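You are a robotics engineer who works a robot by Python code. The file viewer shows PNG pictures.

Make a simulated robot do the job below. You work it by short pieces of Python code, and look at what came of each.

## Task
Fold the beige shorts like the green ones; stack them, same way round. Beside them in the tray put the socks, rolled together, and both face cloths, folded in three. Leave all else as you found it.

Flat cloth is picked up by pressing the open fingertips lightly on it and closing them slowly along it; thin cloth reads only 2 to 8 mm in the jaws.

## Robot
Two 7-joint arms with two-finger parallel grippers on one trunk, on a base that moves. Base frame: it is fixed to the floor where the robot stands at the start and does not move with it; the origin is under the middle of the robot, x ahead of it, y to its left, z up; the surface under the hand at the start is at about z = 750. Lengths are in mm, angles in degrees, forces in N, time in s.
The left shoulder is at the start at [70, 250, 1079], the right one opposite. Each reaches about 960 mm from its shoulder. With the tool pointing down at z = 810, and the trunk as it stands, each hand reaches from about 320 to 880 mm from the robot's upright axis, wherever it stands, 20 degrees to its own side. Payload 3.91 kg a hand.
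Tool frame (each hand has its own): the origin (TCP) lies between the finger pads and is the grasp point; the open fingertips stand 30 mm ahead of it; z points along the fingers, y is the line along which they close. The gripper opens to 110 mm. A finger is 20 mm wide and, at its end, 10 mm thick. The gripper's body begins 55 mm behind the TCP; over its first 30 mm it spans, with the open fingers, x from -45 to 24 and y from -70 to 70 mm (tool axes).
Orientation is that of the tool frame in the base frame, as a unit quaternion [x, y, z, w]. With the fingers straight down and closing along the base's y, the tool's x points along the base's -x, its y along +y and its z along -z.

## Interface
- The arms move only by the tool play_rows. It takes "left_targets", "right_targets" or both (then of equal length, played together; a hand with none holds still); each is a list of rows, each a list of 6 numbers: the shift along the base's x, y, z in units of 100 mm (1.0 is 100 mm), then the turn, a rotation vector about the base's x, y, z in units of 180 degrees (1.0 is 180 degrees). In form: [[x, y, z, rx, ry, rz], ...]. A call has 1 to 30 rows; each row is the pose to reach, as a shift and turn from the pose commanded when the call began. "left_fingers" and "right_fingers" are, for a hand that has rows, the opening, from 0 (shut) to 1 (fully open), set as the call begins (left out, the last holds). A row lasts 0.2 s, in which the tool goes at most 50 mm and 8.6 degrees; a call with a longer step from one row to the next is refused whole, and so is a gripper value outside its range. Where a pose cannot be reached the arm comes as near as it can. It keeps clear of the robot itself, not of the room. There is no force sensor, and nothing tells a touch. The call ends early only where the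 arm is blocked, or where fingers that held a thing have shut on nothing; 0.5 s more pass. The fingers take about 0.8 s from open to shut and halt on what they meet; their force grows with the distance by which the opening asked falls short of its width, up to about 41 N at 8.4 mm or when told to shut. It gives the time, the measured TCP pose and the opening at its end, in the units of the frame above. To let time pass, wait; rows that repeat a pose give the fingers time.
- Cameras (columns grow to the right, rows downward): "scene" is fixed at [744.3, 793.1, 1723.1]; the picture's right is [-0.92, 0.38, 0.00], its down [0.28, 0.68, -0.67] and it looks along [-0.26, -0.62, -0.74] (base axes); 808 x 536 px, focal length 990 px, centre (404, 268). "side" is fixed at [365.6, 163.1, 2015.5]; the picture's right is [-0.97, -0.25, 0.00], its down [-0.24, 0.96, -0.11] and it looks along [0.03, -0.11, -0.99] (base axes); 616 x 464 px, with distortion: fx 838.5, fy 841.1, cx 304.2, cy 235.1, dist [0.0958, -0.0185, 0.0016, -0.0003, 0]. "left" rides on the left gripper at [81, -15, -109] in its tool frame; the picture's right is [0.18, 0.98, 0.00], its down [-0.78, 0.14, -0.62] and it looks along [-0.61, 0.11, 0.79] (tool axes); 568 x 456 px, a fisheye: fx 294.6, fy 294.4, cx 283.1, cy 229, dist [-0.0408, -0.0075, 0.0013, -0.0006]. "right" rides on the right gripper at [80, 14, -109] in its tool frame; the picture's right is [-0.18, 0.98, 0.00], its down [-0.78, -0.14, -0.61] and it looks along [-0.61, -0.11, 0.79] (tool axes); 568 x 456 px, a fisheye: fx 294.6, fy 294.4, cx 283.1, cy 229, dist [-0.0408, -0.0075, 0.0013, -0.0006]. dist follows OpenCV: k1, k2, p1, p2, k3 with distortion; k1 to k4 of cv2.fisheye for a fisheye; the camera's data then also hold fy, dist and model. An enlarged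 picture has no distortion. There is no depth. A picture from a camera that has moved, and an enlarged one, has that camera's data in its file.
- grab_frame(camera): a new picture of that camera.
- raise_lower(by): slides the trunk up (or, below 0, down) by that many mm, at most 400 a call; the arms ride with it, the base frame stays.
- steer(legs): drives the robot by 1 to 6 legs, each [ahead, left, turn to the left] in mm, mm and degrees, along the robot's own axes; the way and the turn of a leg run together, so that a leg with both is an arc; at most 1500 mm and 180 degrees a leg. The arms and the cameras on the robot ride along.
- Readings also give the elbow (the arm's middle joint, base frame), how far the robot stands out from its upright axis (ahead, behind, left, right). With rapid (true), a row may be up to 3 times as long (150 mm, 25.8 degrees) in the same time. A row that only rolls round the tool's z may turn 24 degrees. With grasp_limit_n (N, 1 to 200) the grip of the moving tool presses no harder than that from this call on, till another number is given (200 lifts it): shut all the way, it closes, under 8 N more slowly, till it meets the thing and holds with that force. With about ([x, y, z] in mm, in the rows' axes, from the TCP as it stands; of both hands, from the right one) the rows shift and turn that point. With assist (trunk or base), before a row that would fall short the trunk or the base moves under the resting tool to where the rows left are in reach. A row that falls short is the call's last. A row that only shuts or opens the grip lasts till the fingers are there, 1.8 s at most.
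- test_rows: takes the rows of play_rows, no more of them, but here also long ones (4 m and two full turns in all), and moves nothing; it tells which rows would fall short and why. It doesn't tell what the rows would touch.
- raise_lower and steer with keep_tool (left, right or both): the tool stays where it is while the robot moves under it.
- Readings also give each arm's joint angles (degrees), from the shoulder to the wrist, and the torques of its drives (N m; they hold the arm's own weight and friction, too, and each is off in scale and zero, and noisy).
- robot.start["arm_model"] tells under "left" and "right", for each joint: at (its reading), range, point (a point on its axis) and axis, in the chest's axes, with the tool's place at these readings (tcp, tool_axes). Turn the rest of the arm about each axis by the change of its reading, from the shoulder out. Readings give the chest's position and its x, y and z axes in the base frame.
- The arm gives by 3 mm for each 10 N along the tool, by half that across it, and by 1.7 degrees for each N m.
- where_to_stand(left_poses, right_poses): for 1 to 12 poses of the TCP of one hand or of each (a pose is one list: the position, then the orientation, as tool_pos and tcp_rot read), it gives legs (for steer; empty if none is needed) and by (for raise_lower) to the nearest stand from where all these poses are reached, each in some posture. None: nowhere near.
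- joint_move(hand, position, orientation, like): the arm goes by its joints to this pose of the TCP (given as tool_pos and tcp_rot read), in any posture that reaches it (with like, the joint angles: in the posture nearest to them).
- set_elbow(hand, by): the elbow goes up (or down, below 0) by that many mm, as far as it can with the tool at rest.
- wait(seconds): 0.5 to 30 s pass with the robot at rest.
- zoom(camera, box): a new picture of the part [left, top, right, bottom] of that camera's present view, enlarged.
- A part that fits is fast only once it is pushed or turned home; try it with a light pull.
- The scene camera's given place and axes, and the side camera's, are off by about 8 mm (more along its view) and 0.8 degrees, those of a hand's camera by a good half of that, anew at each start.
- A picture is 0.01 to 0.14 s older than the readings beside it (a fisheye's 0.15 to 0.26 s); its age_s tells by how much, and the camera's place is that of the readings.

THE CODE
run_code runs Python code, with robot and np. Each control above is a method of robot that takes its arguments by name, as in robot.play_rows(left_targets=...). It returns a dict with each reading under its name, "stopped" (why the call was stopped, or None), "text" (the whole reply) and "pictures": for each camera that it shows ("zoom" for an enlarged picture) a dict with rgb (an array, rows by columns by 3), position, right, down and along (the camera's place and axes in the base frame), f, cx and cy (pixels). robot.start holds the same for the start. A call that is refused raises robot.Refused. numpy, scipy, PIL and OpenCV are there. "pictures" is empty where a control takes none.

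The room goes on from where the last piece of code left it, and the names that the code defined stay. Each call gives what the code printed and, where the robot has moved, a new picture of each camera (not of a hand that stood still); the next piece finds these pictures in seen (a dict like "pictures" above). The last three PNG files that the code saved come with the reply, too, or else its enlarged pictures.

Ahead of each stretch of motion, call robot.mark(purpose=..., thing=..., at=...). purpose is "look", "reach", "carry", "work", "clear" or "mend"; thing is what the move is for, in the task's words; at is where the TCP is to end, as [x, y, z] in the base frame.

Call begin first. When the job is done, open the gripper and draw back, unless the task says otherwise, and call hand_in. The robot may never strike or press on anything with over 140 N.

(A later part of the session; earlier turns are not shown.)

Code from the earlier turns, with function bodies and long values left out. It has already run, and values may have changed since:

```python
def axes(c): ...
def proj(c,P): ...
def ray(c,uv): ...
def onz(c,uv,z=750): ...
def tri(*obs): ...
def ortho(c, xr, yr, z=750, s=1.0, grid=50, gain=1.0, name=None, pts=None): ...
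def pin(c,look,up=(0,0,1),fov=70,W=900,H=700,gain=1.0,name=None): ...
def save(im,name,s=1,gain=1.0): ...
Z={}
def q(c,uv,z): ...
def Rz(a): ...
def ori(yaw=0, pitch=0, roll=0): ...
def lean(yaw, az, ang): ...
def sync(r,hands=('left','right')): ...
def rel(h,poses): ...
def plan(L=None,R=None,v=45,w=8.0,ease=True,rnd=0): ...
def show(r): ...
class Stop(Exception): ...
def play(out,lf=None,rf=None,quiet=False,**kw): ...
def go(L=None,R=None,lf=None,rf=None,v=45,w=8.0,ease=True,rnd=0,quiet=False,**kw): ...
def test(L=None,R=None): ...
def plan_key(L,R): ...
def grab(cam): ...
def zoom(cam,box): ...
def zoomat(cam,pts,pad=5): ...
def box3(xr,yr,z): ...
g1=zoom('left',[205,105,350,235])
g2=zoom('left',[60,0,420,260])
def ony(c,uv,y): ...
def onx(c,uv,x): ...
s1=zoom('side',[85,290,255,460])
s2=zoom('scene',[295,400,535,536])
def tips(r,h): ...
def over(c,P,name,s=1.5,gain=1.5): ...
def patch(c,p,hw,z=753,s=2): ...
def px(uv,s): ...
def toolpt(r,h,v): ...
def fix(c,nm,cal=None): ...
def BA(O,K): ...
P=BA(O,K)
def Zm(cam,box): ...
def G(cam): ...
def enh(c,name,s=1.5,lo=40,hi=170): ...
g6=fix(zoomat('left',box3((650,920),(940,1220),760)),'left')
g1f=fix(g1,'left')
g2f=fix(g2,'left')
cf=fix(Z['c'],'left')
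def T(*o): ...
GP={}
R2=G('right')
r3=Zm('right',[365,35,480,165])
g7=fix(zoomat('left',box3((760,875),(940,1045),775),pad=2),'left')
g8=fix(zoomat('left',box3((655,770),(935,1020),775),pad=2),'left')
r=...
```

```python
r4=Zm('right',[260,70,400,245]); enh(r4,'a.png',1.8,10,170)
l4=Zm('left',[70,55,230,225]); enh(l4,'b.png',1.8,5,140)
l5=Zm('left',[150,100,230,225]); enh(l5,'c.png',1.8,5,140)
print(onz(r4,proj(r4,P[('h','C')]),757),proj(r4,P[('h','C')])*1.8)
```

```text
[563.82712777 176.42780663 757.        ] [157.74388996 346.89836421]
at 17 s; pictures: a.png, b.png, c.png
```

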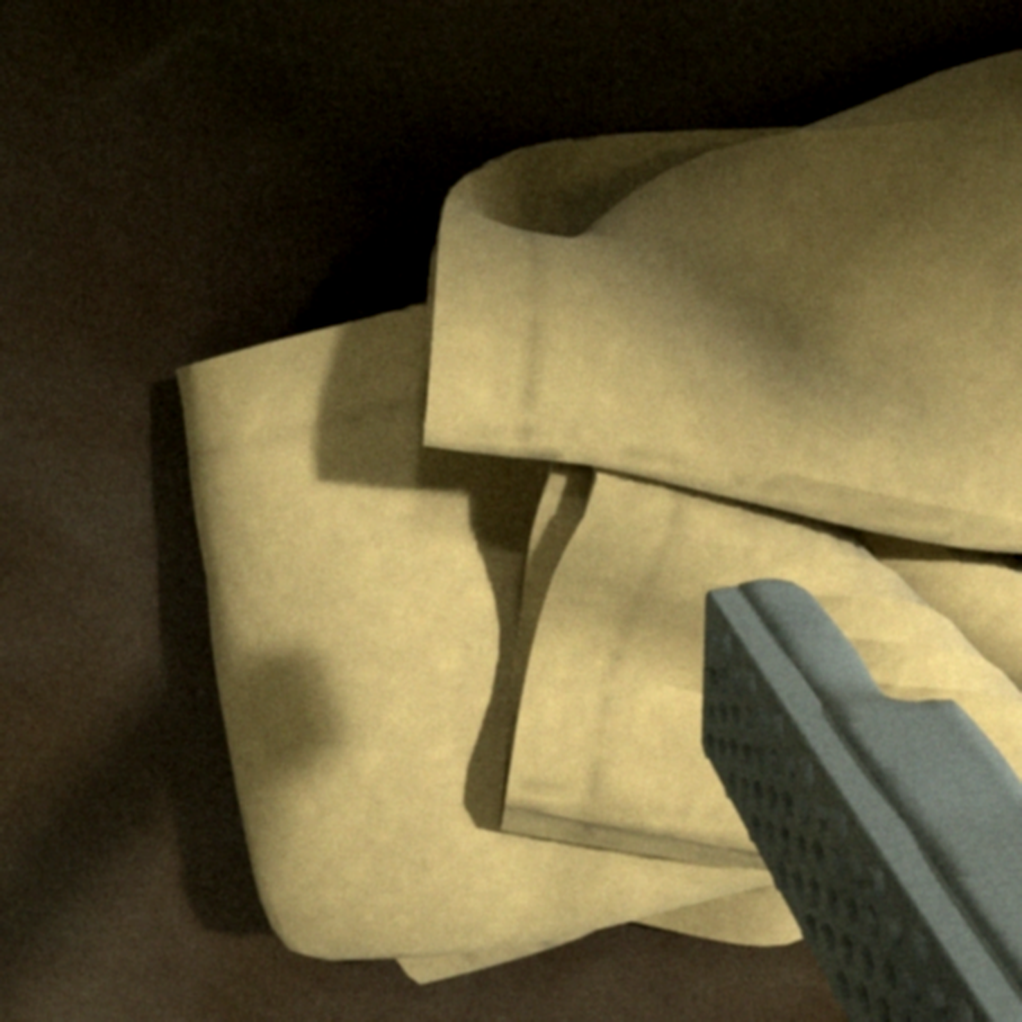

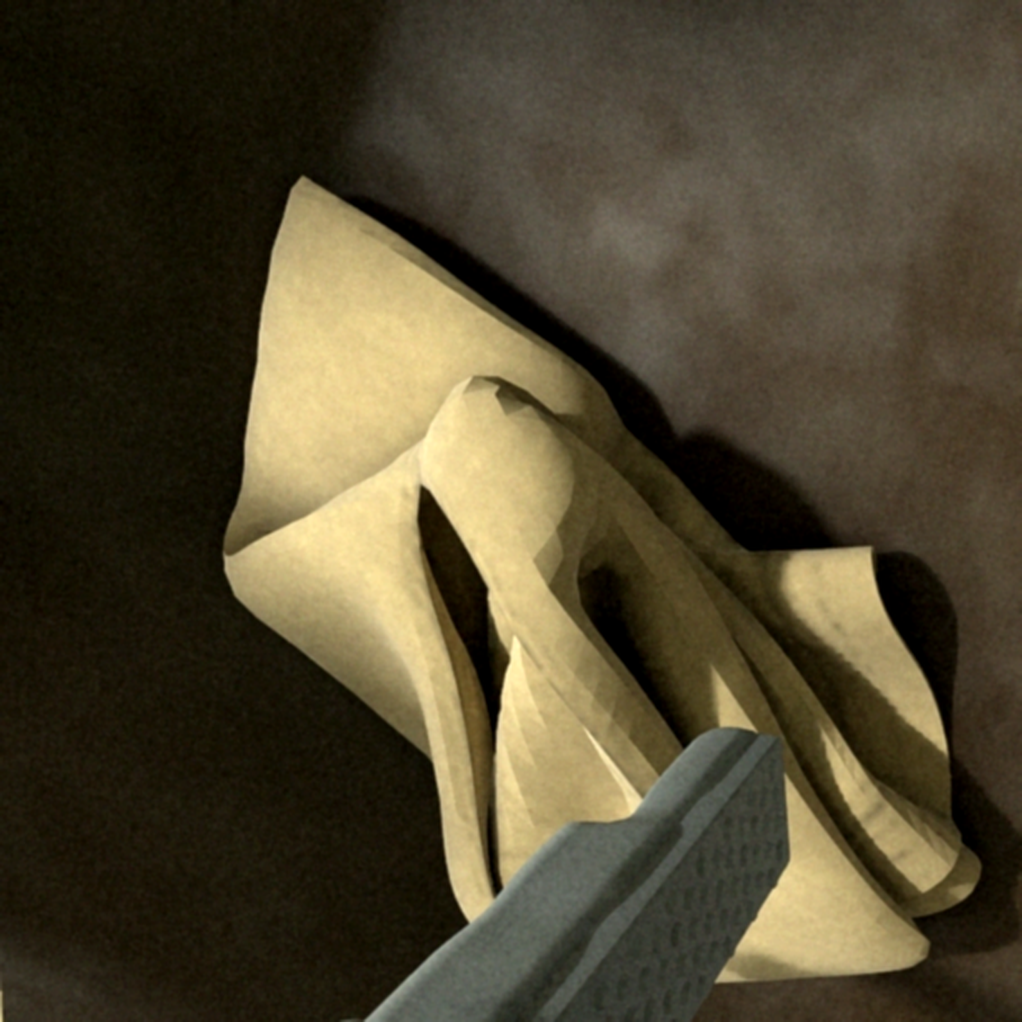

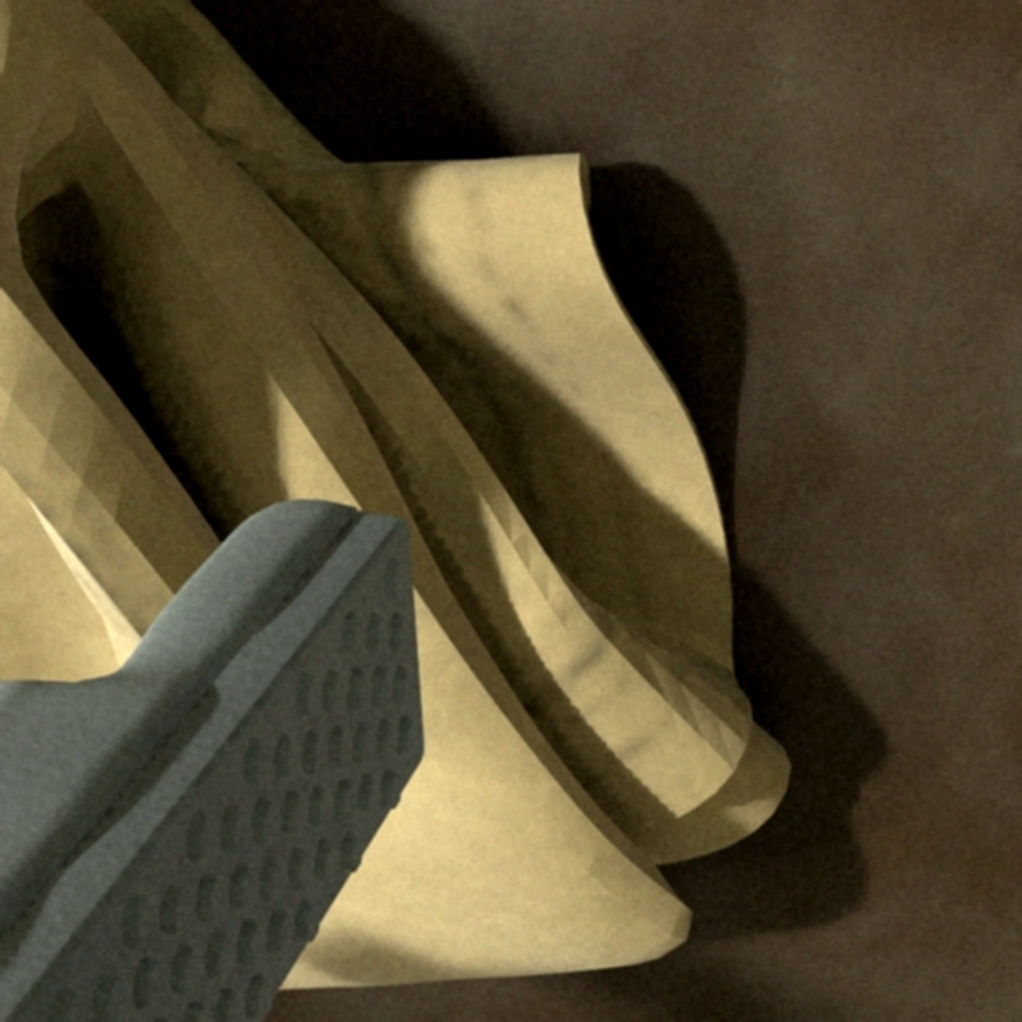

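```python
s1f=fix(s1,'side'); s2f=fix(s2,'scene')
print('C',T((r4,(178,370),1.8),(r3,(72,775),1.8)),T((r4,(178,370),1.8),(s1f,(570,59),1.8),(s2f,(289,249),1.4)))
print('A',T((r4,(424,446),1.8),(r3,(202,725),1.8)),T((r4,(424,446),1.8),(s1f,(593,171),1.8),(s2f,(401,225),1.4)))
print('B',T((r4,(502,831),1.8),(r3,(352,835),1.8)))
print('W',T((l5,(583,154),1.8),(s1f,(341,632),1.8),(r3,(587,745),1.8)))
print('fold end',T((r4,(290,948),1.8),(s1f,(229,258),1.8),(l5,(690,925),1.8)))
ortho(r4,(480,670),(140,330),z=762,s=5,grid=10,gain=1.3,name='a.png')
```

```text
C (array([577., 186., 719.]), [1.6, 1.6]) (array([564., 179., 764.]), [1.3, 2.3, 1.1])
A (array([546., 211., 792.]), [2.8, 2.8]) (array([543., 208., 803.]), [2.2, 2.2, 0.7])
B (array([568., 235., 851.]), [1.7, 1.7])
W (array([586., 357., 760.]), [1.8, 0.2, 1.9])
fold end (array([643., 258., 782.]), [1.2, 0.4, 0.8])
at 17 s; pictures: a.png
```

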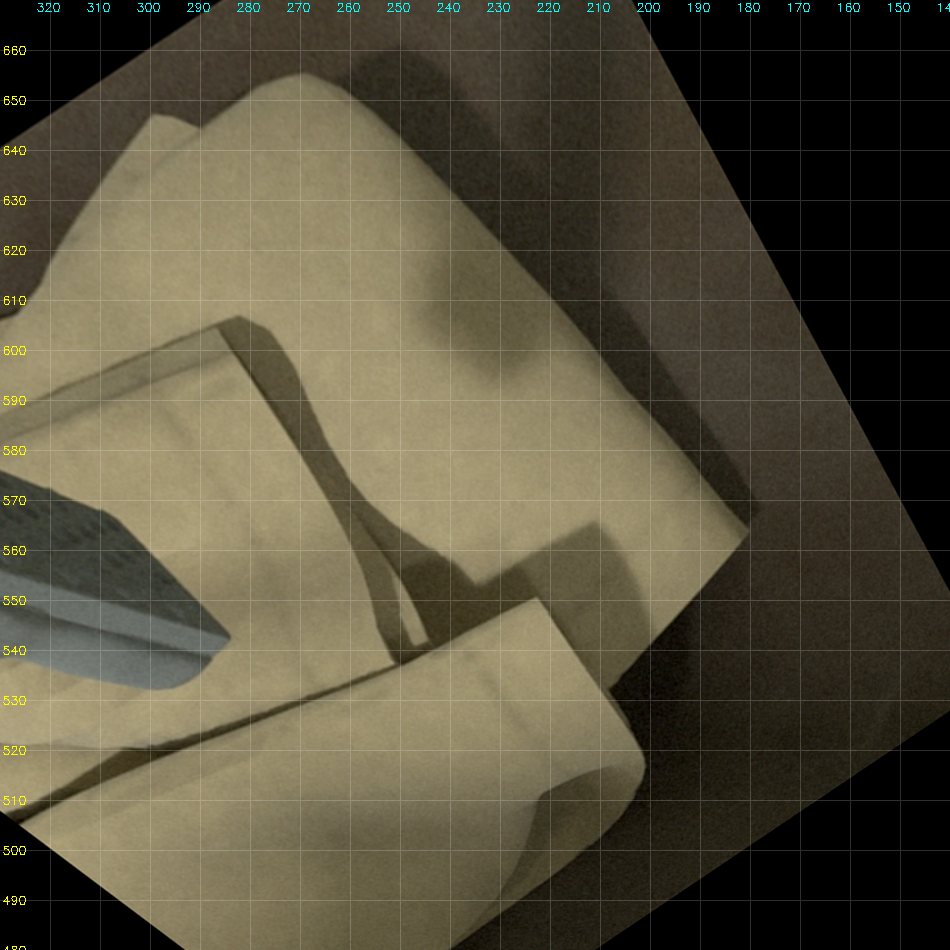

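```python
robot.mark(purpose='reach',thing='beige shorts',at=[576,201,782])
r=go(R=[([577,200,830],ori(42)),[576,201,782]],rf=0.37,v=[40,22])
print(r['right_joint torques'])
r5=Zm('right',[200,110,370,260]); enh(r5,'a.png',1.6,10,170)
```

```text
left [659.  401.1 959.3] err [-1.   1.1 -0.7] 0.1 w 110.0 q [92, 42, -99, 89, 92, -83, -23] elb [390, 655, 1199]
right [575.6 201.1 783.7] err [-0.4  0.1  1.7] 0.3 w 40.5 q [71, 9, -96, 81, 72, -78, 32] elb [456, -141, 1058]
t 18.6 base [8.3, 149.4, -0.0] chest z 1189.0 stopped None
[33.23, -3.75, 4.07, 3.25, -0.2, 0.55, 0.24]
at 19 s; pictures: scene, right, side, a.png
```

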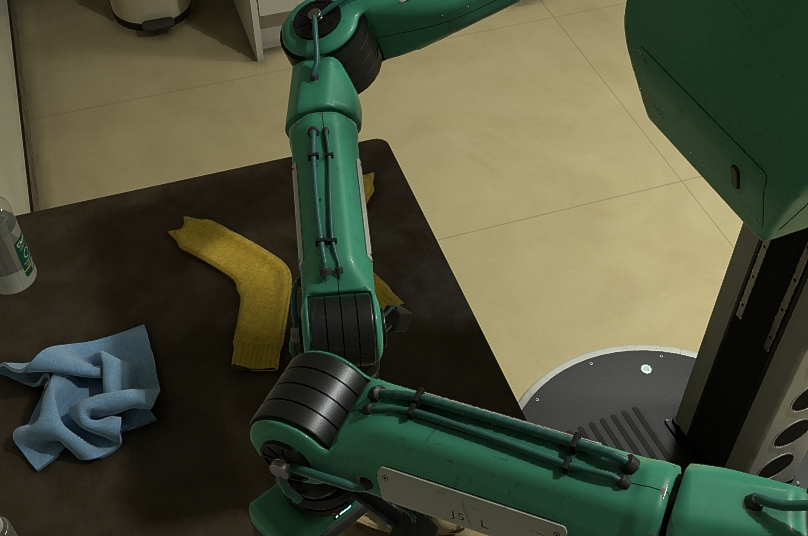

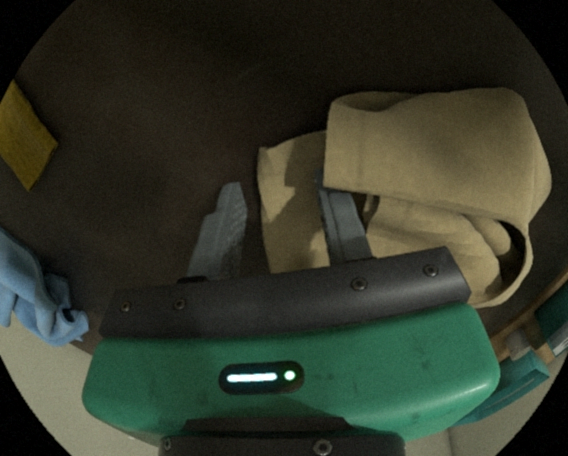

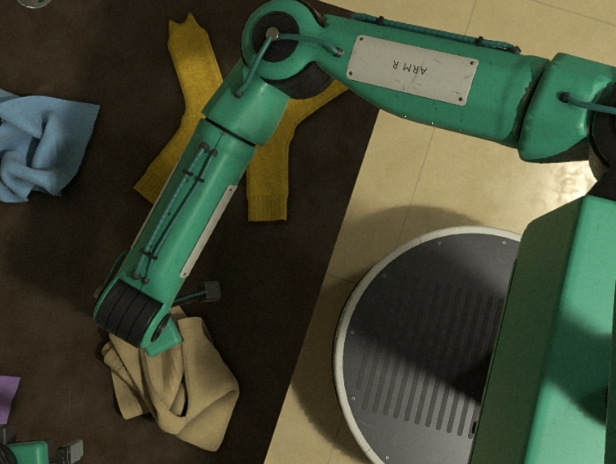

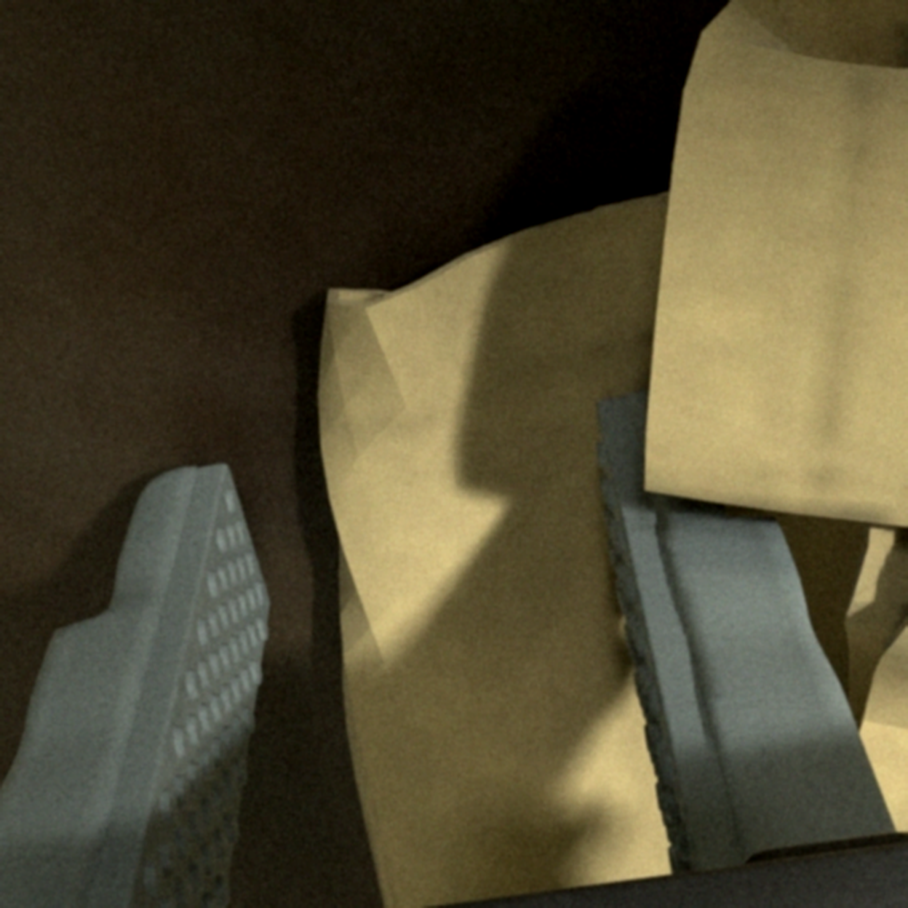

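```python
r=go(R=[[576,201,781]],rf=0.0,grasp_limit_n=35)
print(r['text'][:200]); print(r['right_joint torques'])
r5=Zm('right',[200,110,370,260]); enh(r5,'a.png',1.6,10,170)
```

```text
left [659.  401.2 959.2] err [-1.   1.2 -0.8] 0.1 w 110.0 q [92, 42, -99, 89, 92, -83, -23] elb [390, 655, 1199]
right [575.2 201.6 782.9] err [-0.8  0.6  1.9] 0.3 w 4.1 q [71, 9, -96, 80, 73, -78, 32] elb [455, -142, 1057]
t 19.8 base [8.3, 149.4, -0.0] chest z 1188.8 stopped None
t: 19.8
left_tool_pos: [659.0, 401.2, 959.2]
left_tcp_rot: [0.574, 0.819, -0.001, 0.0]
left_gripper_width: 110.0
left_joint angles: [92.3, 42.0, -98.8, 89.3, 91.7, -82.6, -23.0]
left_joint torques: [2
[32.79, -2.54, 4.51, 2.25, -0.55, 0.4, 0.27]
at 20 s; pictures: scene, right, side, a.png
```

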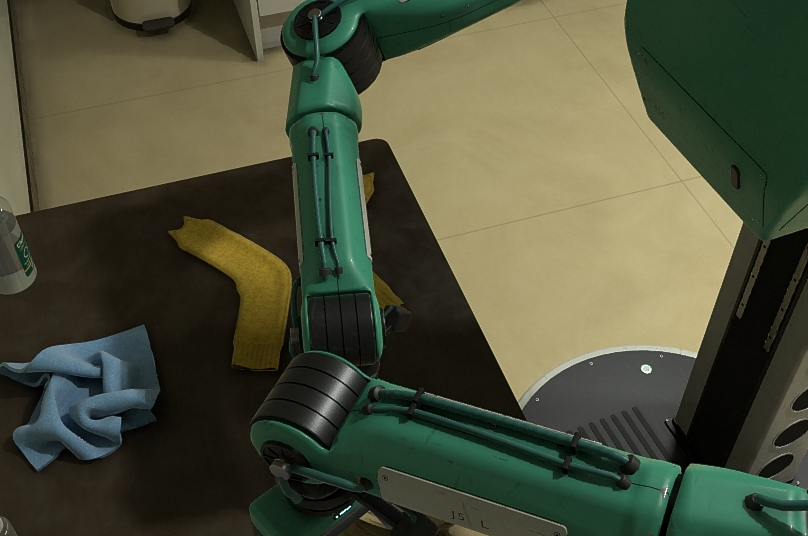

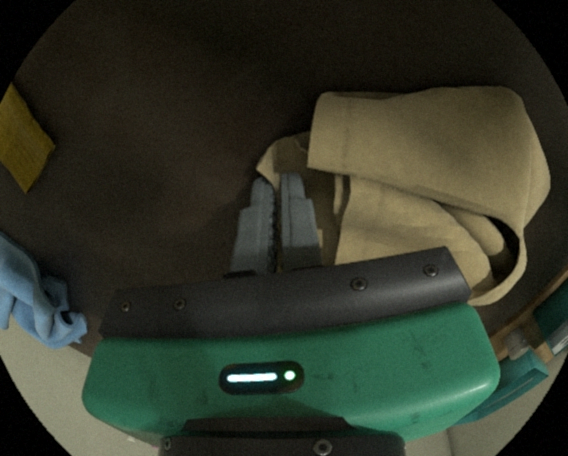

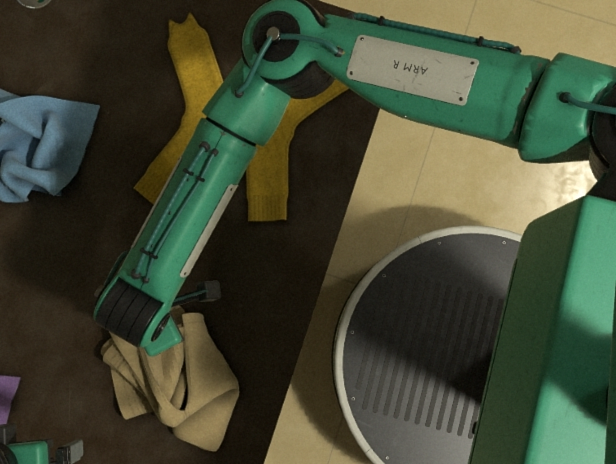

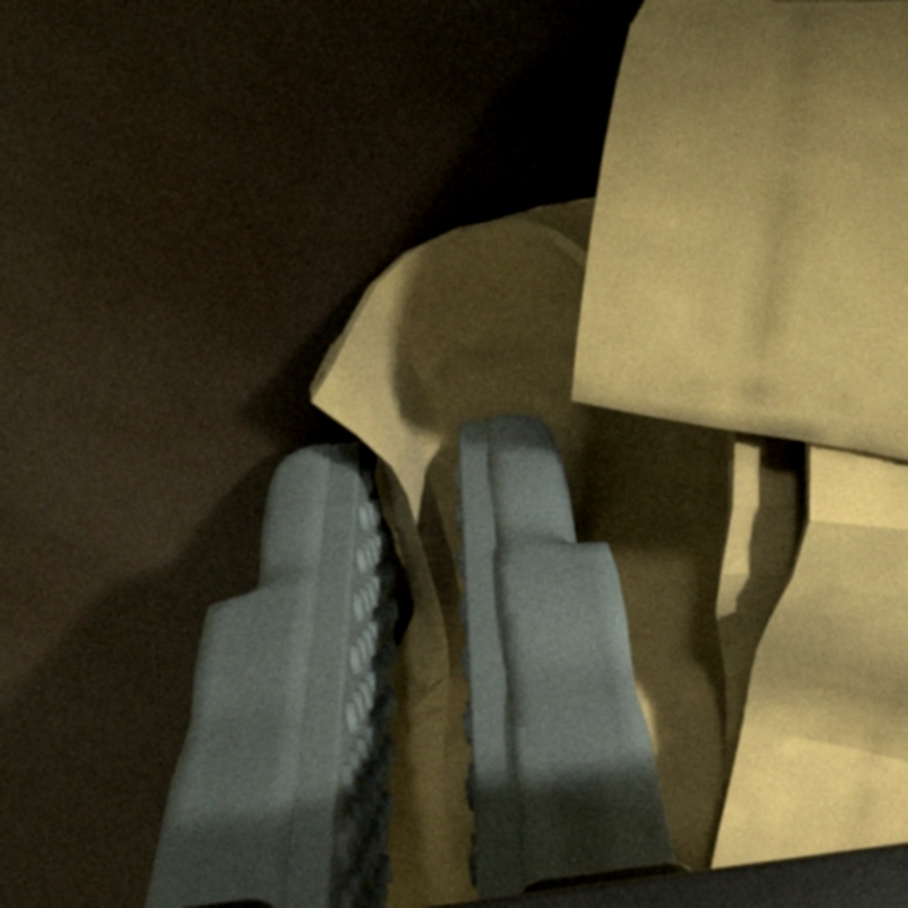

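```python
robot.mark(purpose='work',thing='beige shorts',at=[590,130,1080])
r=go(R=[[578,195,850],([590,130,1080],ori(80))],v=[30,40],rnd=1)
```

```text
left [659.2 400.9 959.1] err [-0.8  0.9 -0.9] 0.2 w 110.0 q [93, 42, -99, 89, 92, -82, -23] elb [390, 655, 1199]
right [ 590.1  129.6 1080.4] err [ 0.1 -0.4  0.4] 0.4 w 2.7 q [94, 20, -83, 93, 94, -98, -6] elb [461, -217, 1217]
t 22.5 base [8.3, 149.4, -0.0] chest z 1187.7 stopped None
at 23 s; pictures: scene, right, side
```

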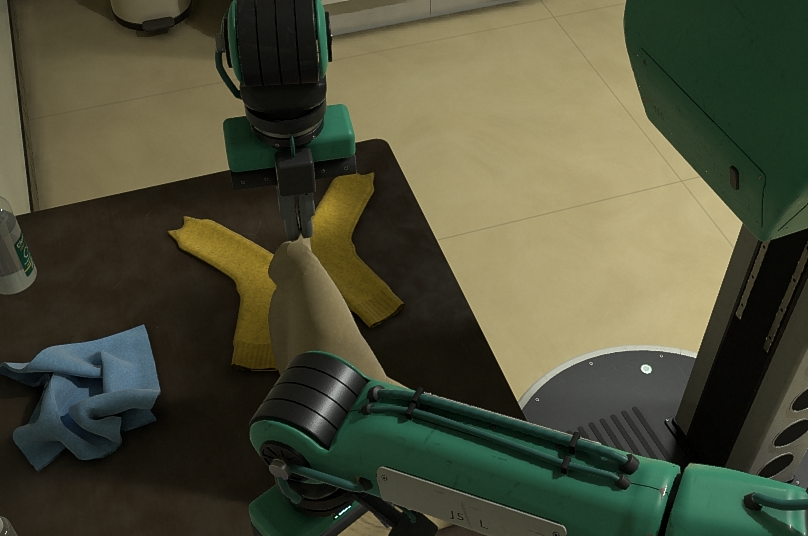

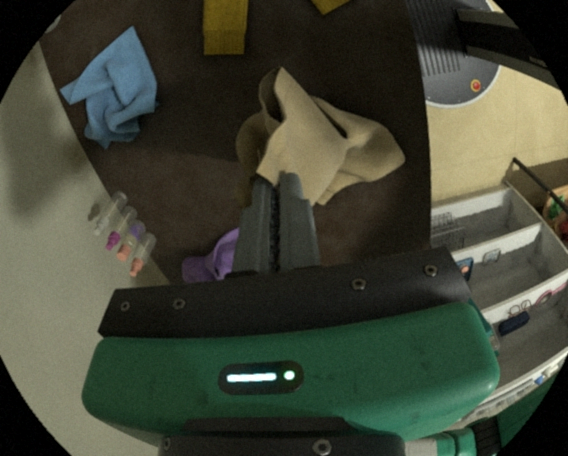

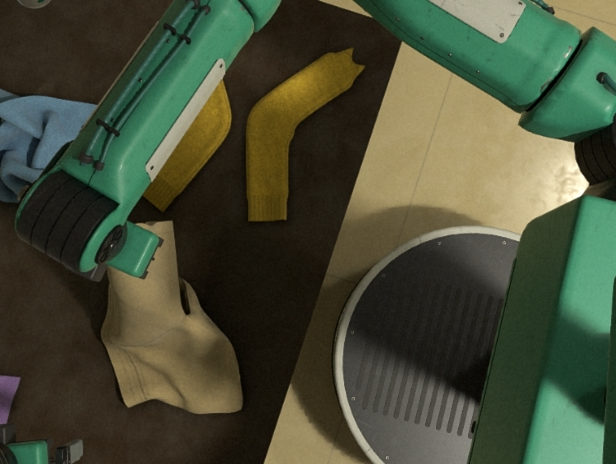

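```python
s3=Zm('side',[70,205,270,425]); enh(s3,'a.png',1.7,10,170)
L3=G('left'); save(L3,'b.png',s=1.8,gain=1.5)
l6=Zm('left',[40,50,260,290]); enh(l6,'c.png',1.8,5,140)
```

```text
at 26 s; pictures: a.png, b.png, c.png
```

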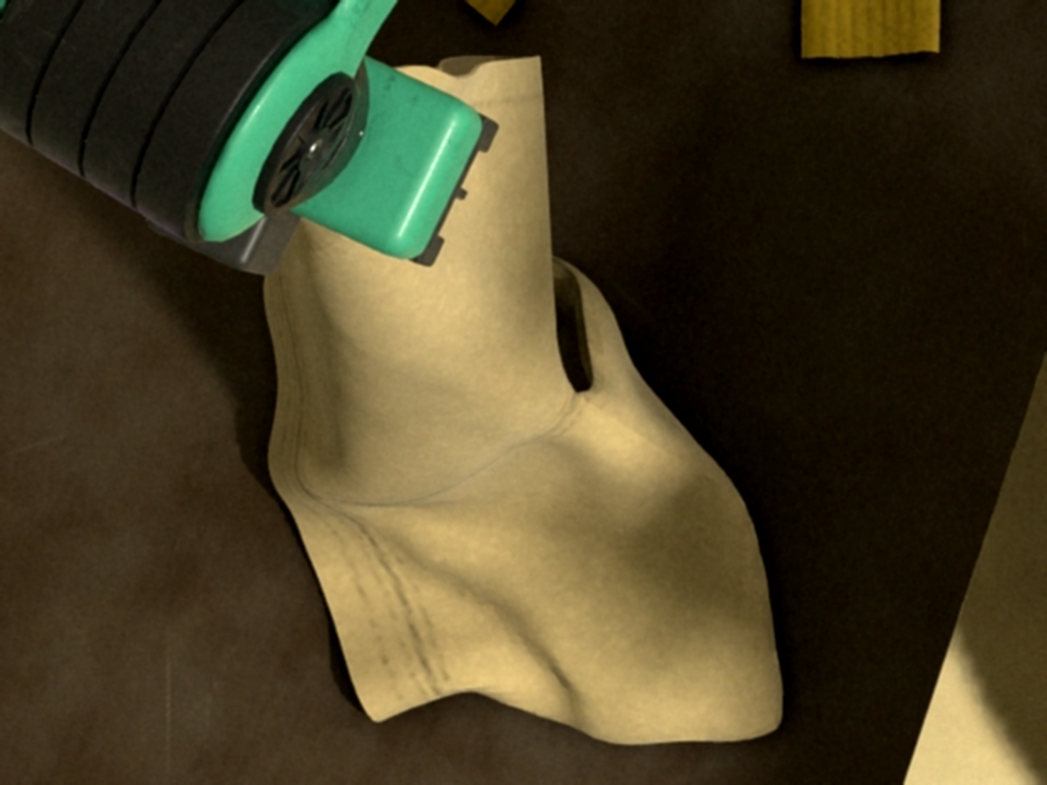

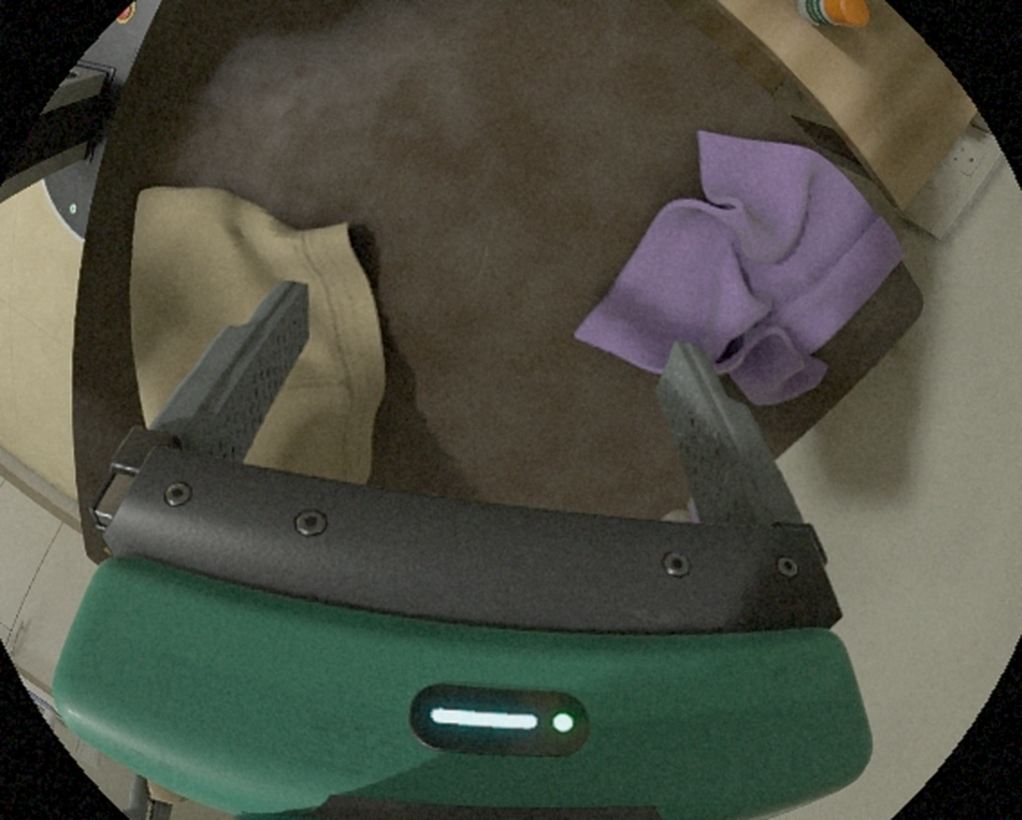

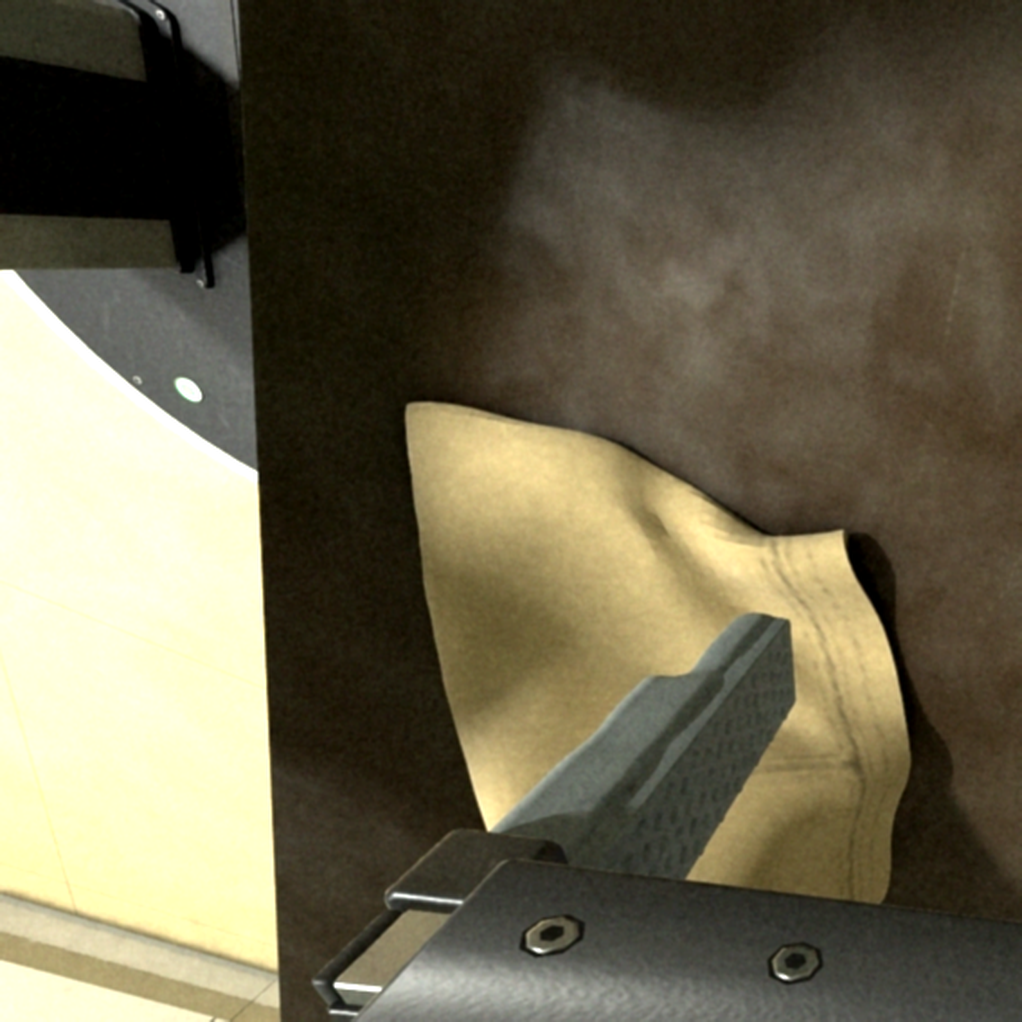

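```python
c1=Zm('scene',[230,210,430,400]); enh(c1,'a.png',1.3,10,150)
r6=Zm('right',[215,55,415,225]); enh(r6,'b.png',1.8,5,150)
ortho(s3,(400,750),(30,400),z=770,s=2.6,grid=50,gain=1.3,name='c.png')
```

```text
at 26 s; pictures: a.png, b.png, c.png
```

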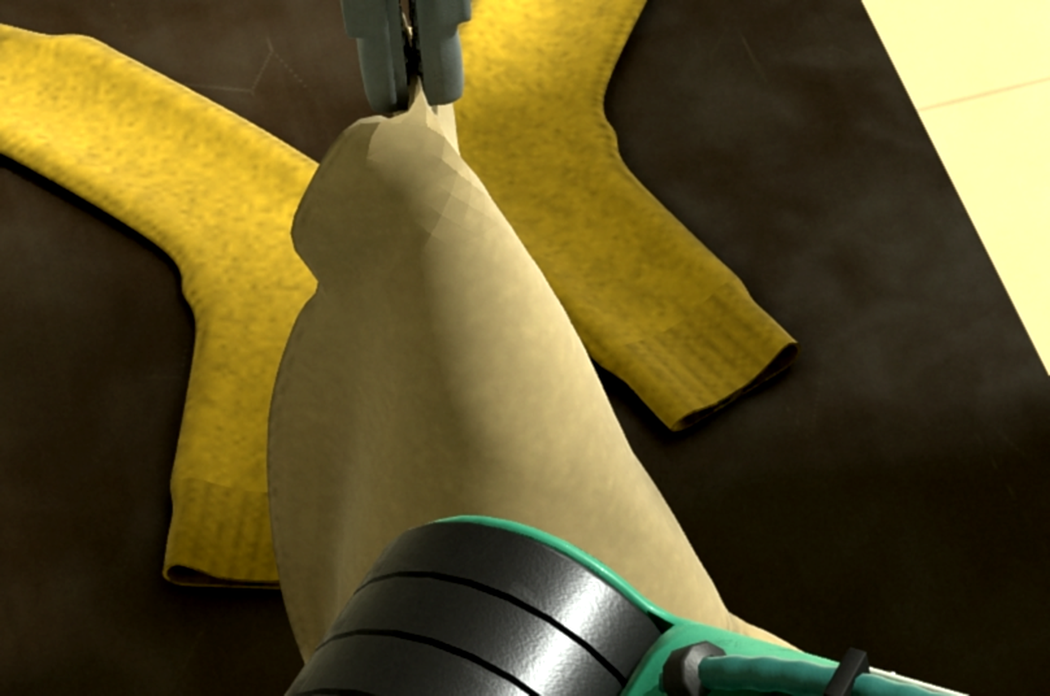

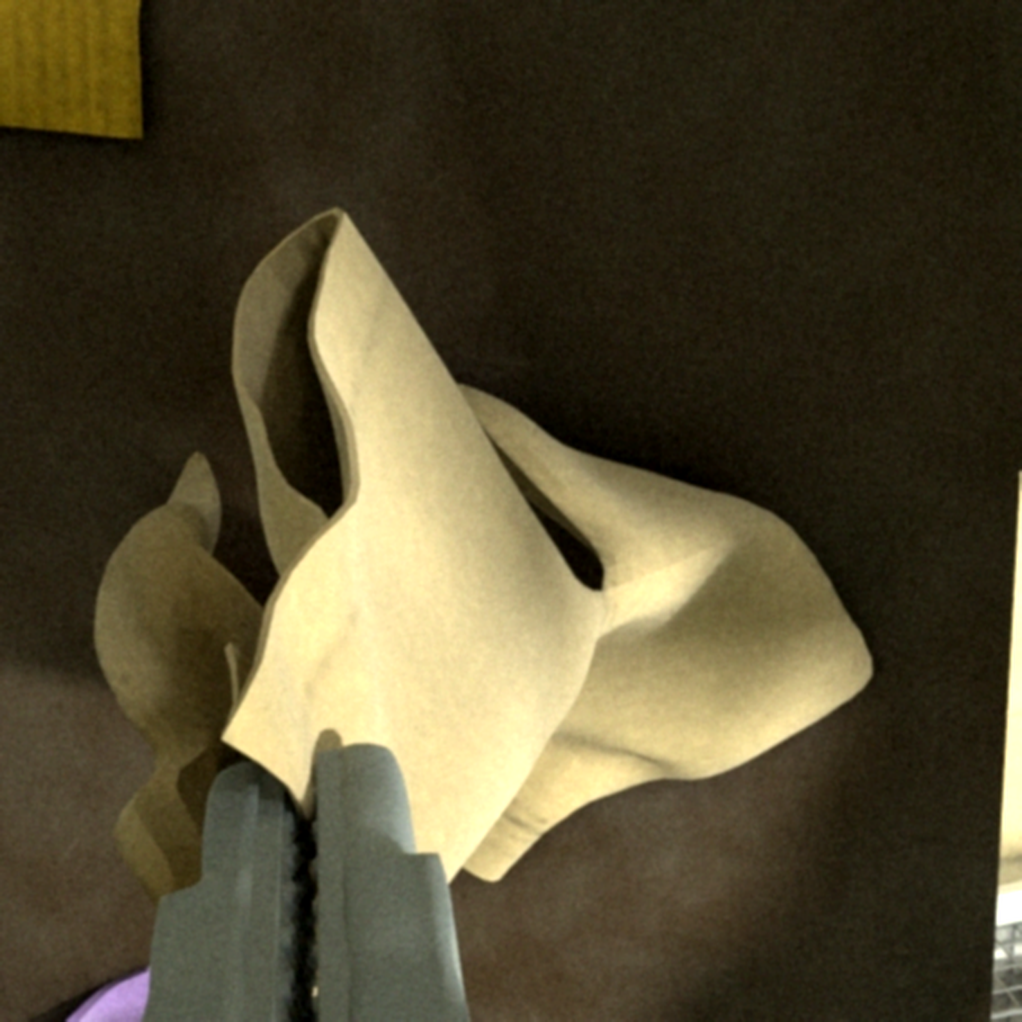

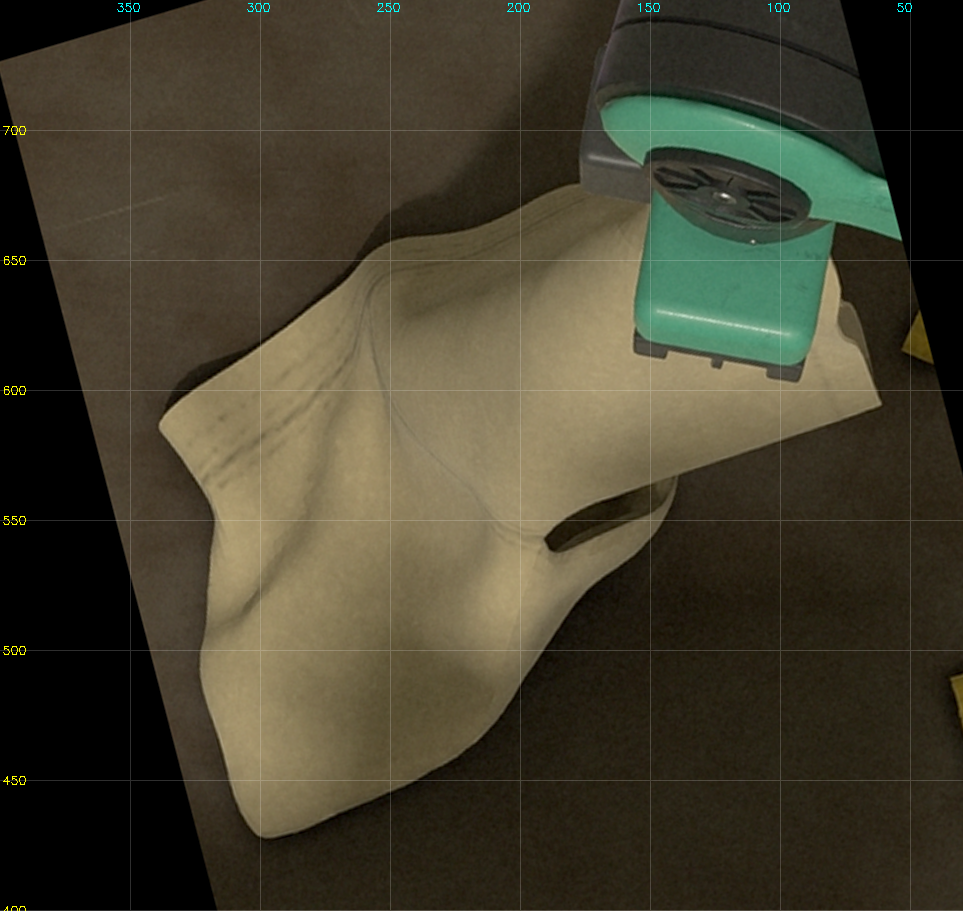

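```python
robot.mark(purpose='work',thing='beige shorts',at=[405,125,800])
r=go(R=[([500,120,1000],ori(50)),([430,120,890],ori(20)),([405,125,800],ori(10))],L=[([640,380,935],ori(-64)),([615,350,905],ori(-57)),([598,330,880],ori(-52))],lf=0.37,v=38,rnd=1)
```

```text
left [596.7 330.2 879.5] err [-1.3  0.2 -0.5] 0.3 w 41.0 q [86, 39, -102, 99, 84, -76, 10] elb [403, 636, 1162]
right [404.5 124.2 800. ] err [-0.5 -0.8  0. ] 0.4 w 2.7 q [68, 24, -101, 117, 64, -83, 87] elb [427, -240, 1049]
t 28.4 base [8.3, 149.4, -0.0] chest z 1189.4 stopped None
at 28 s; pictures: scene, right, left, side
```

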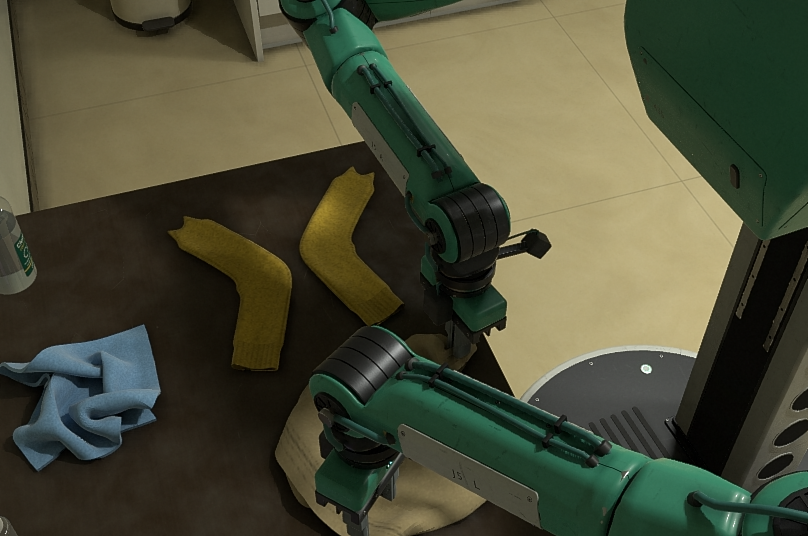

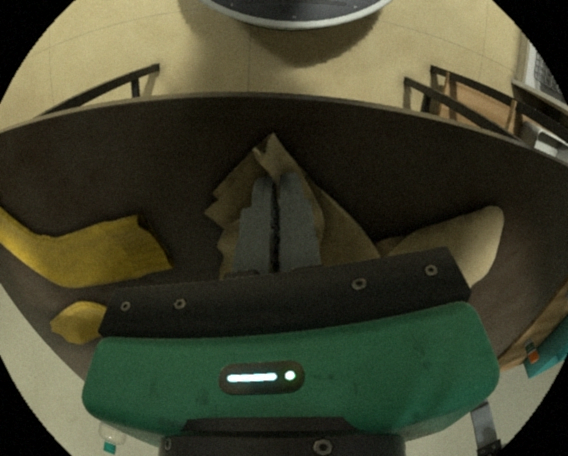

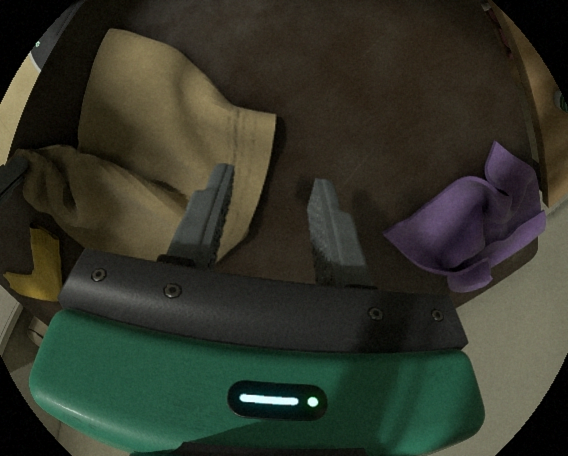

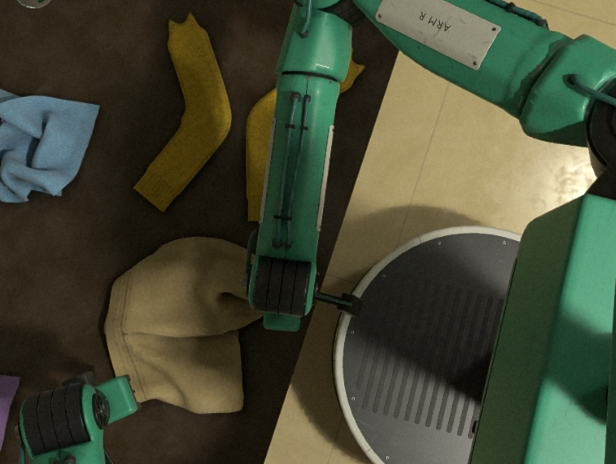

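```python
s4=Zm('side',[80,215,290,425]); ortho(s4,(380,720),(20,400),z=762,s=2.6,grid=20,gain=1.6,name='a.png')
c2=Zm('scene',[255,330,420,536]); enh(c2,'b.png',1.3,5,120)
l7=Zm('left',[170,60,330,260]); enh(l7,'c.png',1.6,5,130)
```

```text
at 28 s; pictures: a.png, b.png, c.png
```

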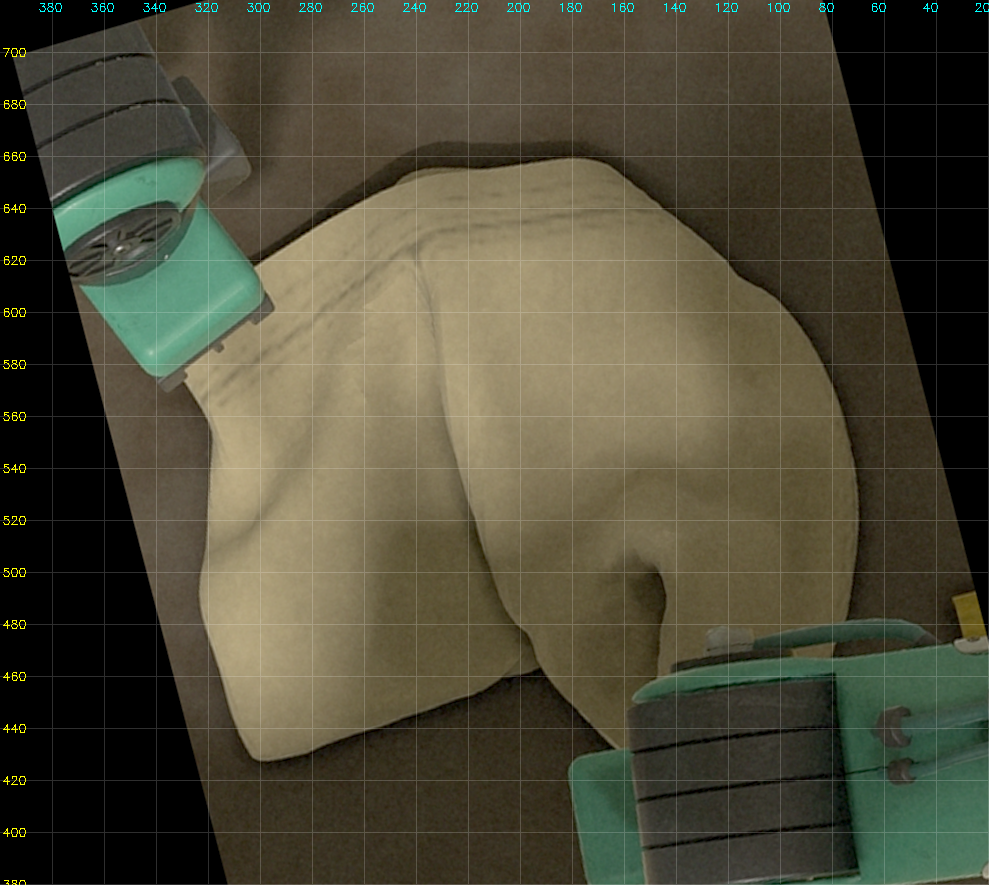

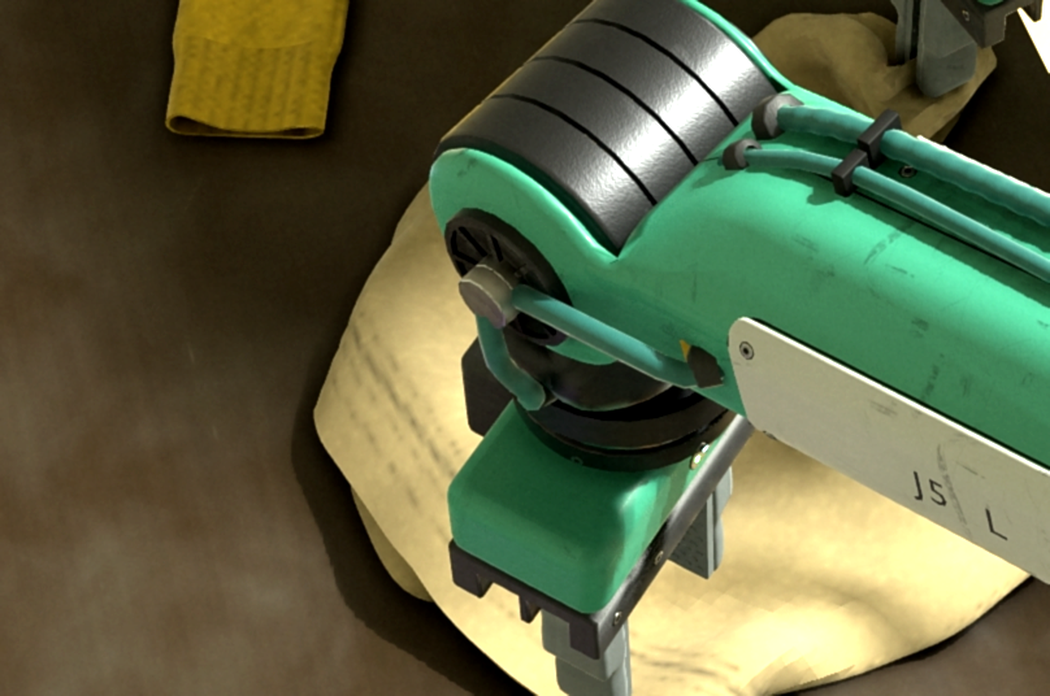

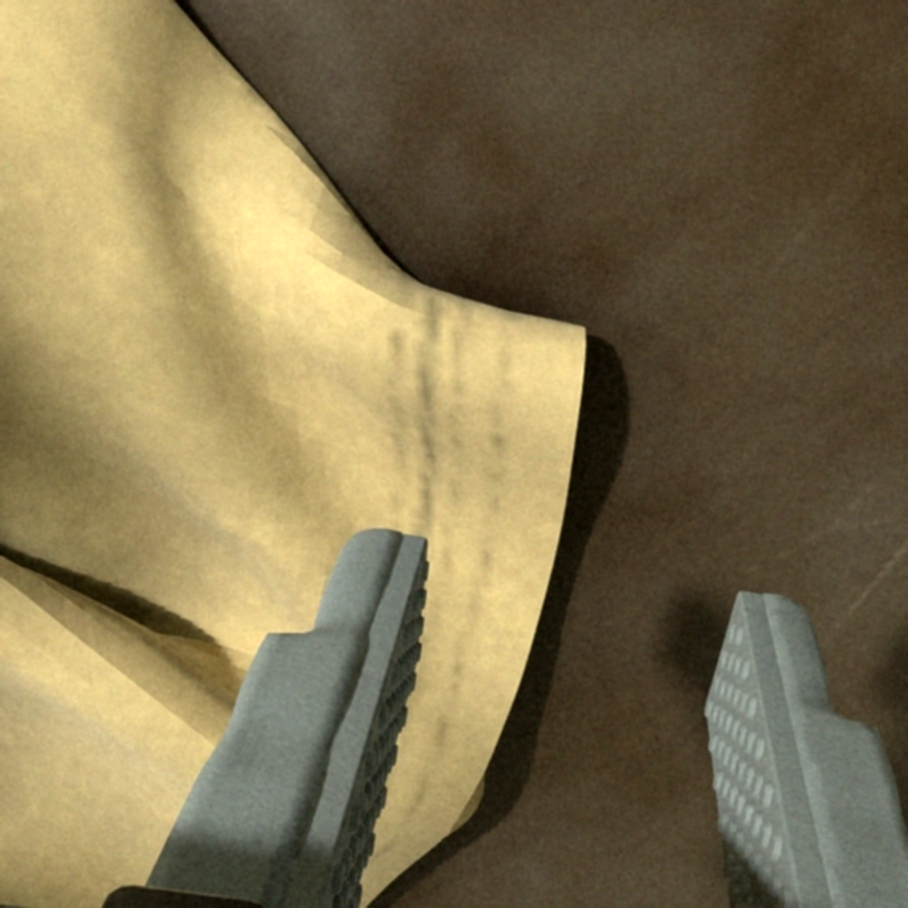

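```python
robot.mark(purpose='work',thing='beige shorts',at=[610,140,1190])
r=go(R=[([470,130,960],ori(20)),([610,140,1190],ori(40))],L=[([660,330,900],ori(-80,10)),([735,310,900],ori(-112,22))],v=44,rnd=1)
```

```text
left [734.  310.6 899.1] err [-1.   0.6 -0.9] 0.3 w 41.0 q [80, 27, -89, 60, 106, -78, -82] elb [440, 565, 1129]
right [ 610.1  139.6 1189.8] err [ 0.1 -0.4 -0.2] 0.3 w 2.7 q [106, 16, -84, 82, 104, -102, 29] elb [454, -190, 1299]
t 31.3 base [8.3, 149.4, -0.0] chest z 1190.4 stopped None
at 31 s; pictures: scene, right, left, side
```

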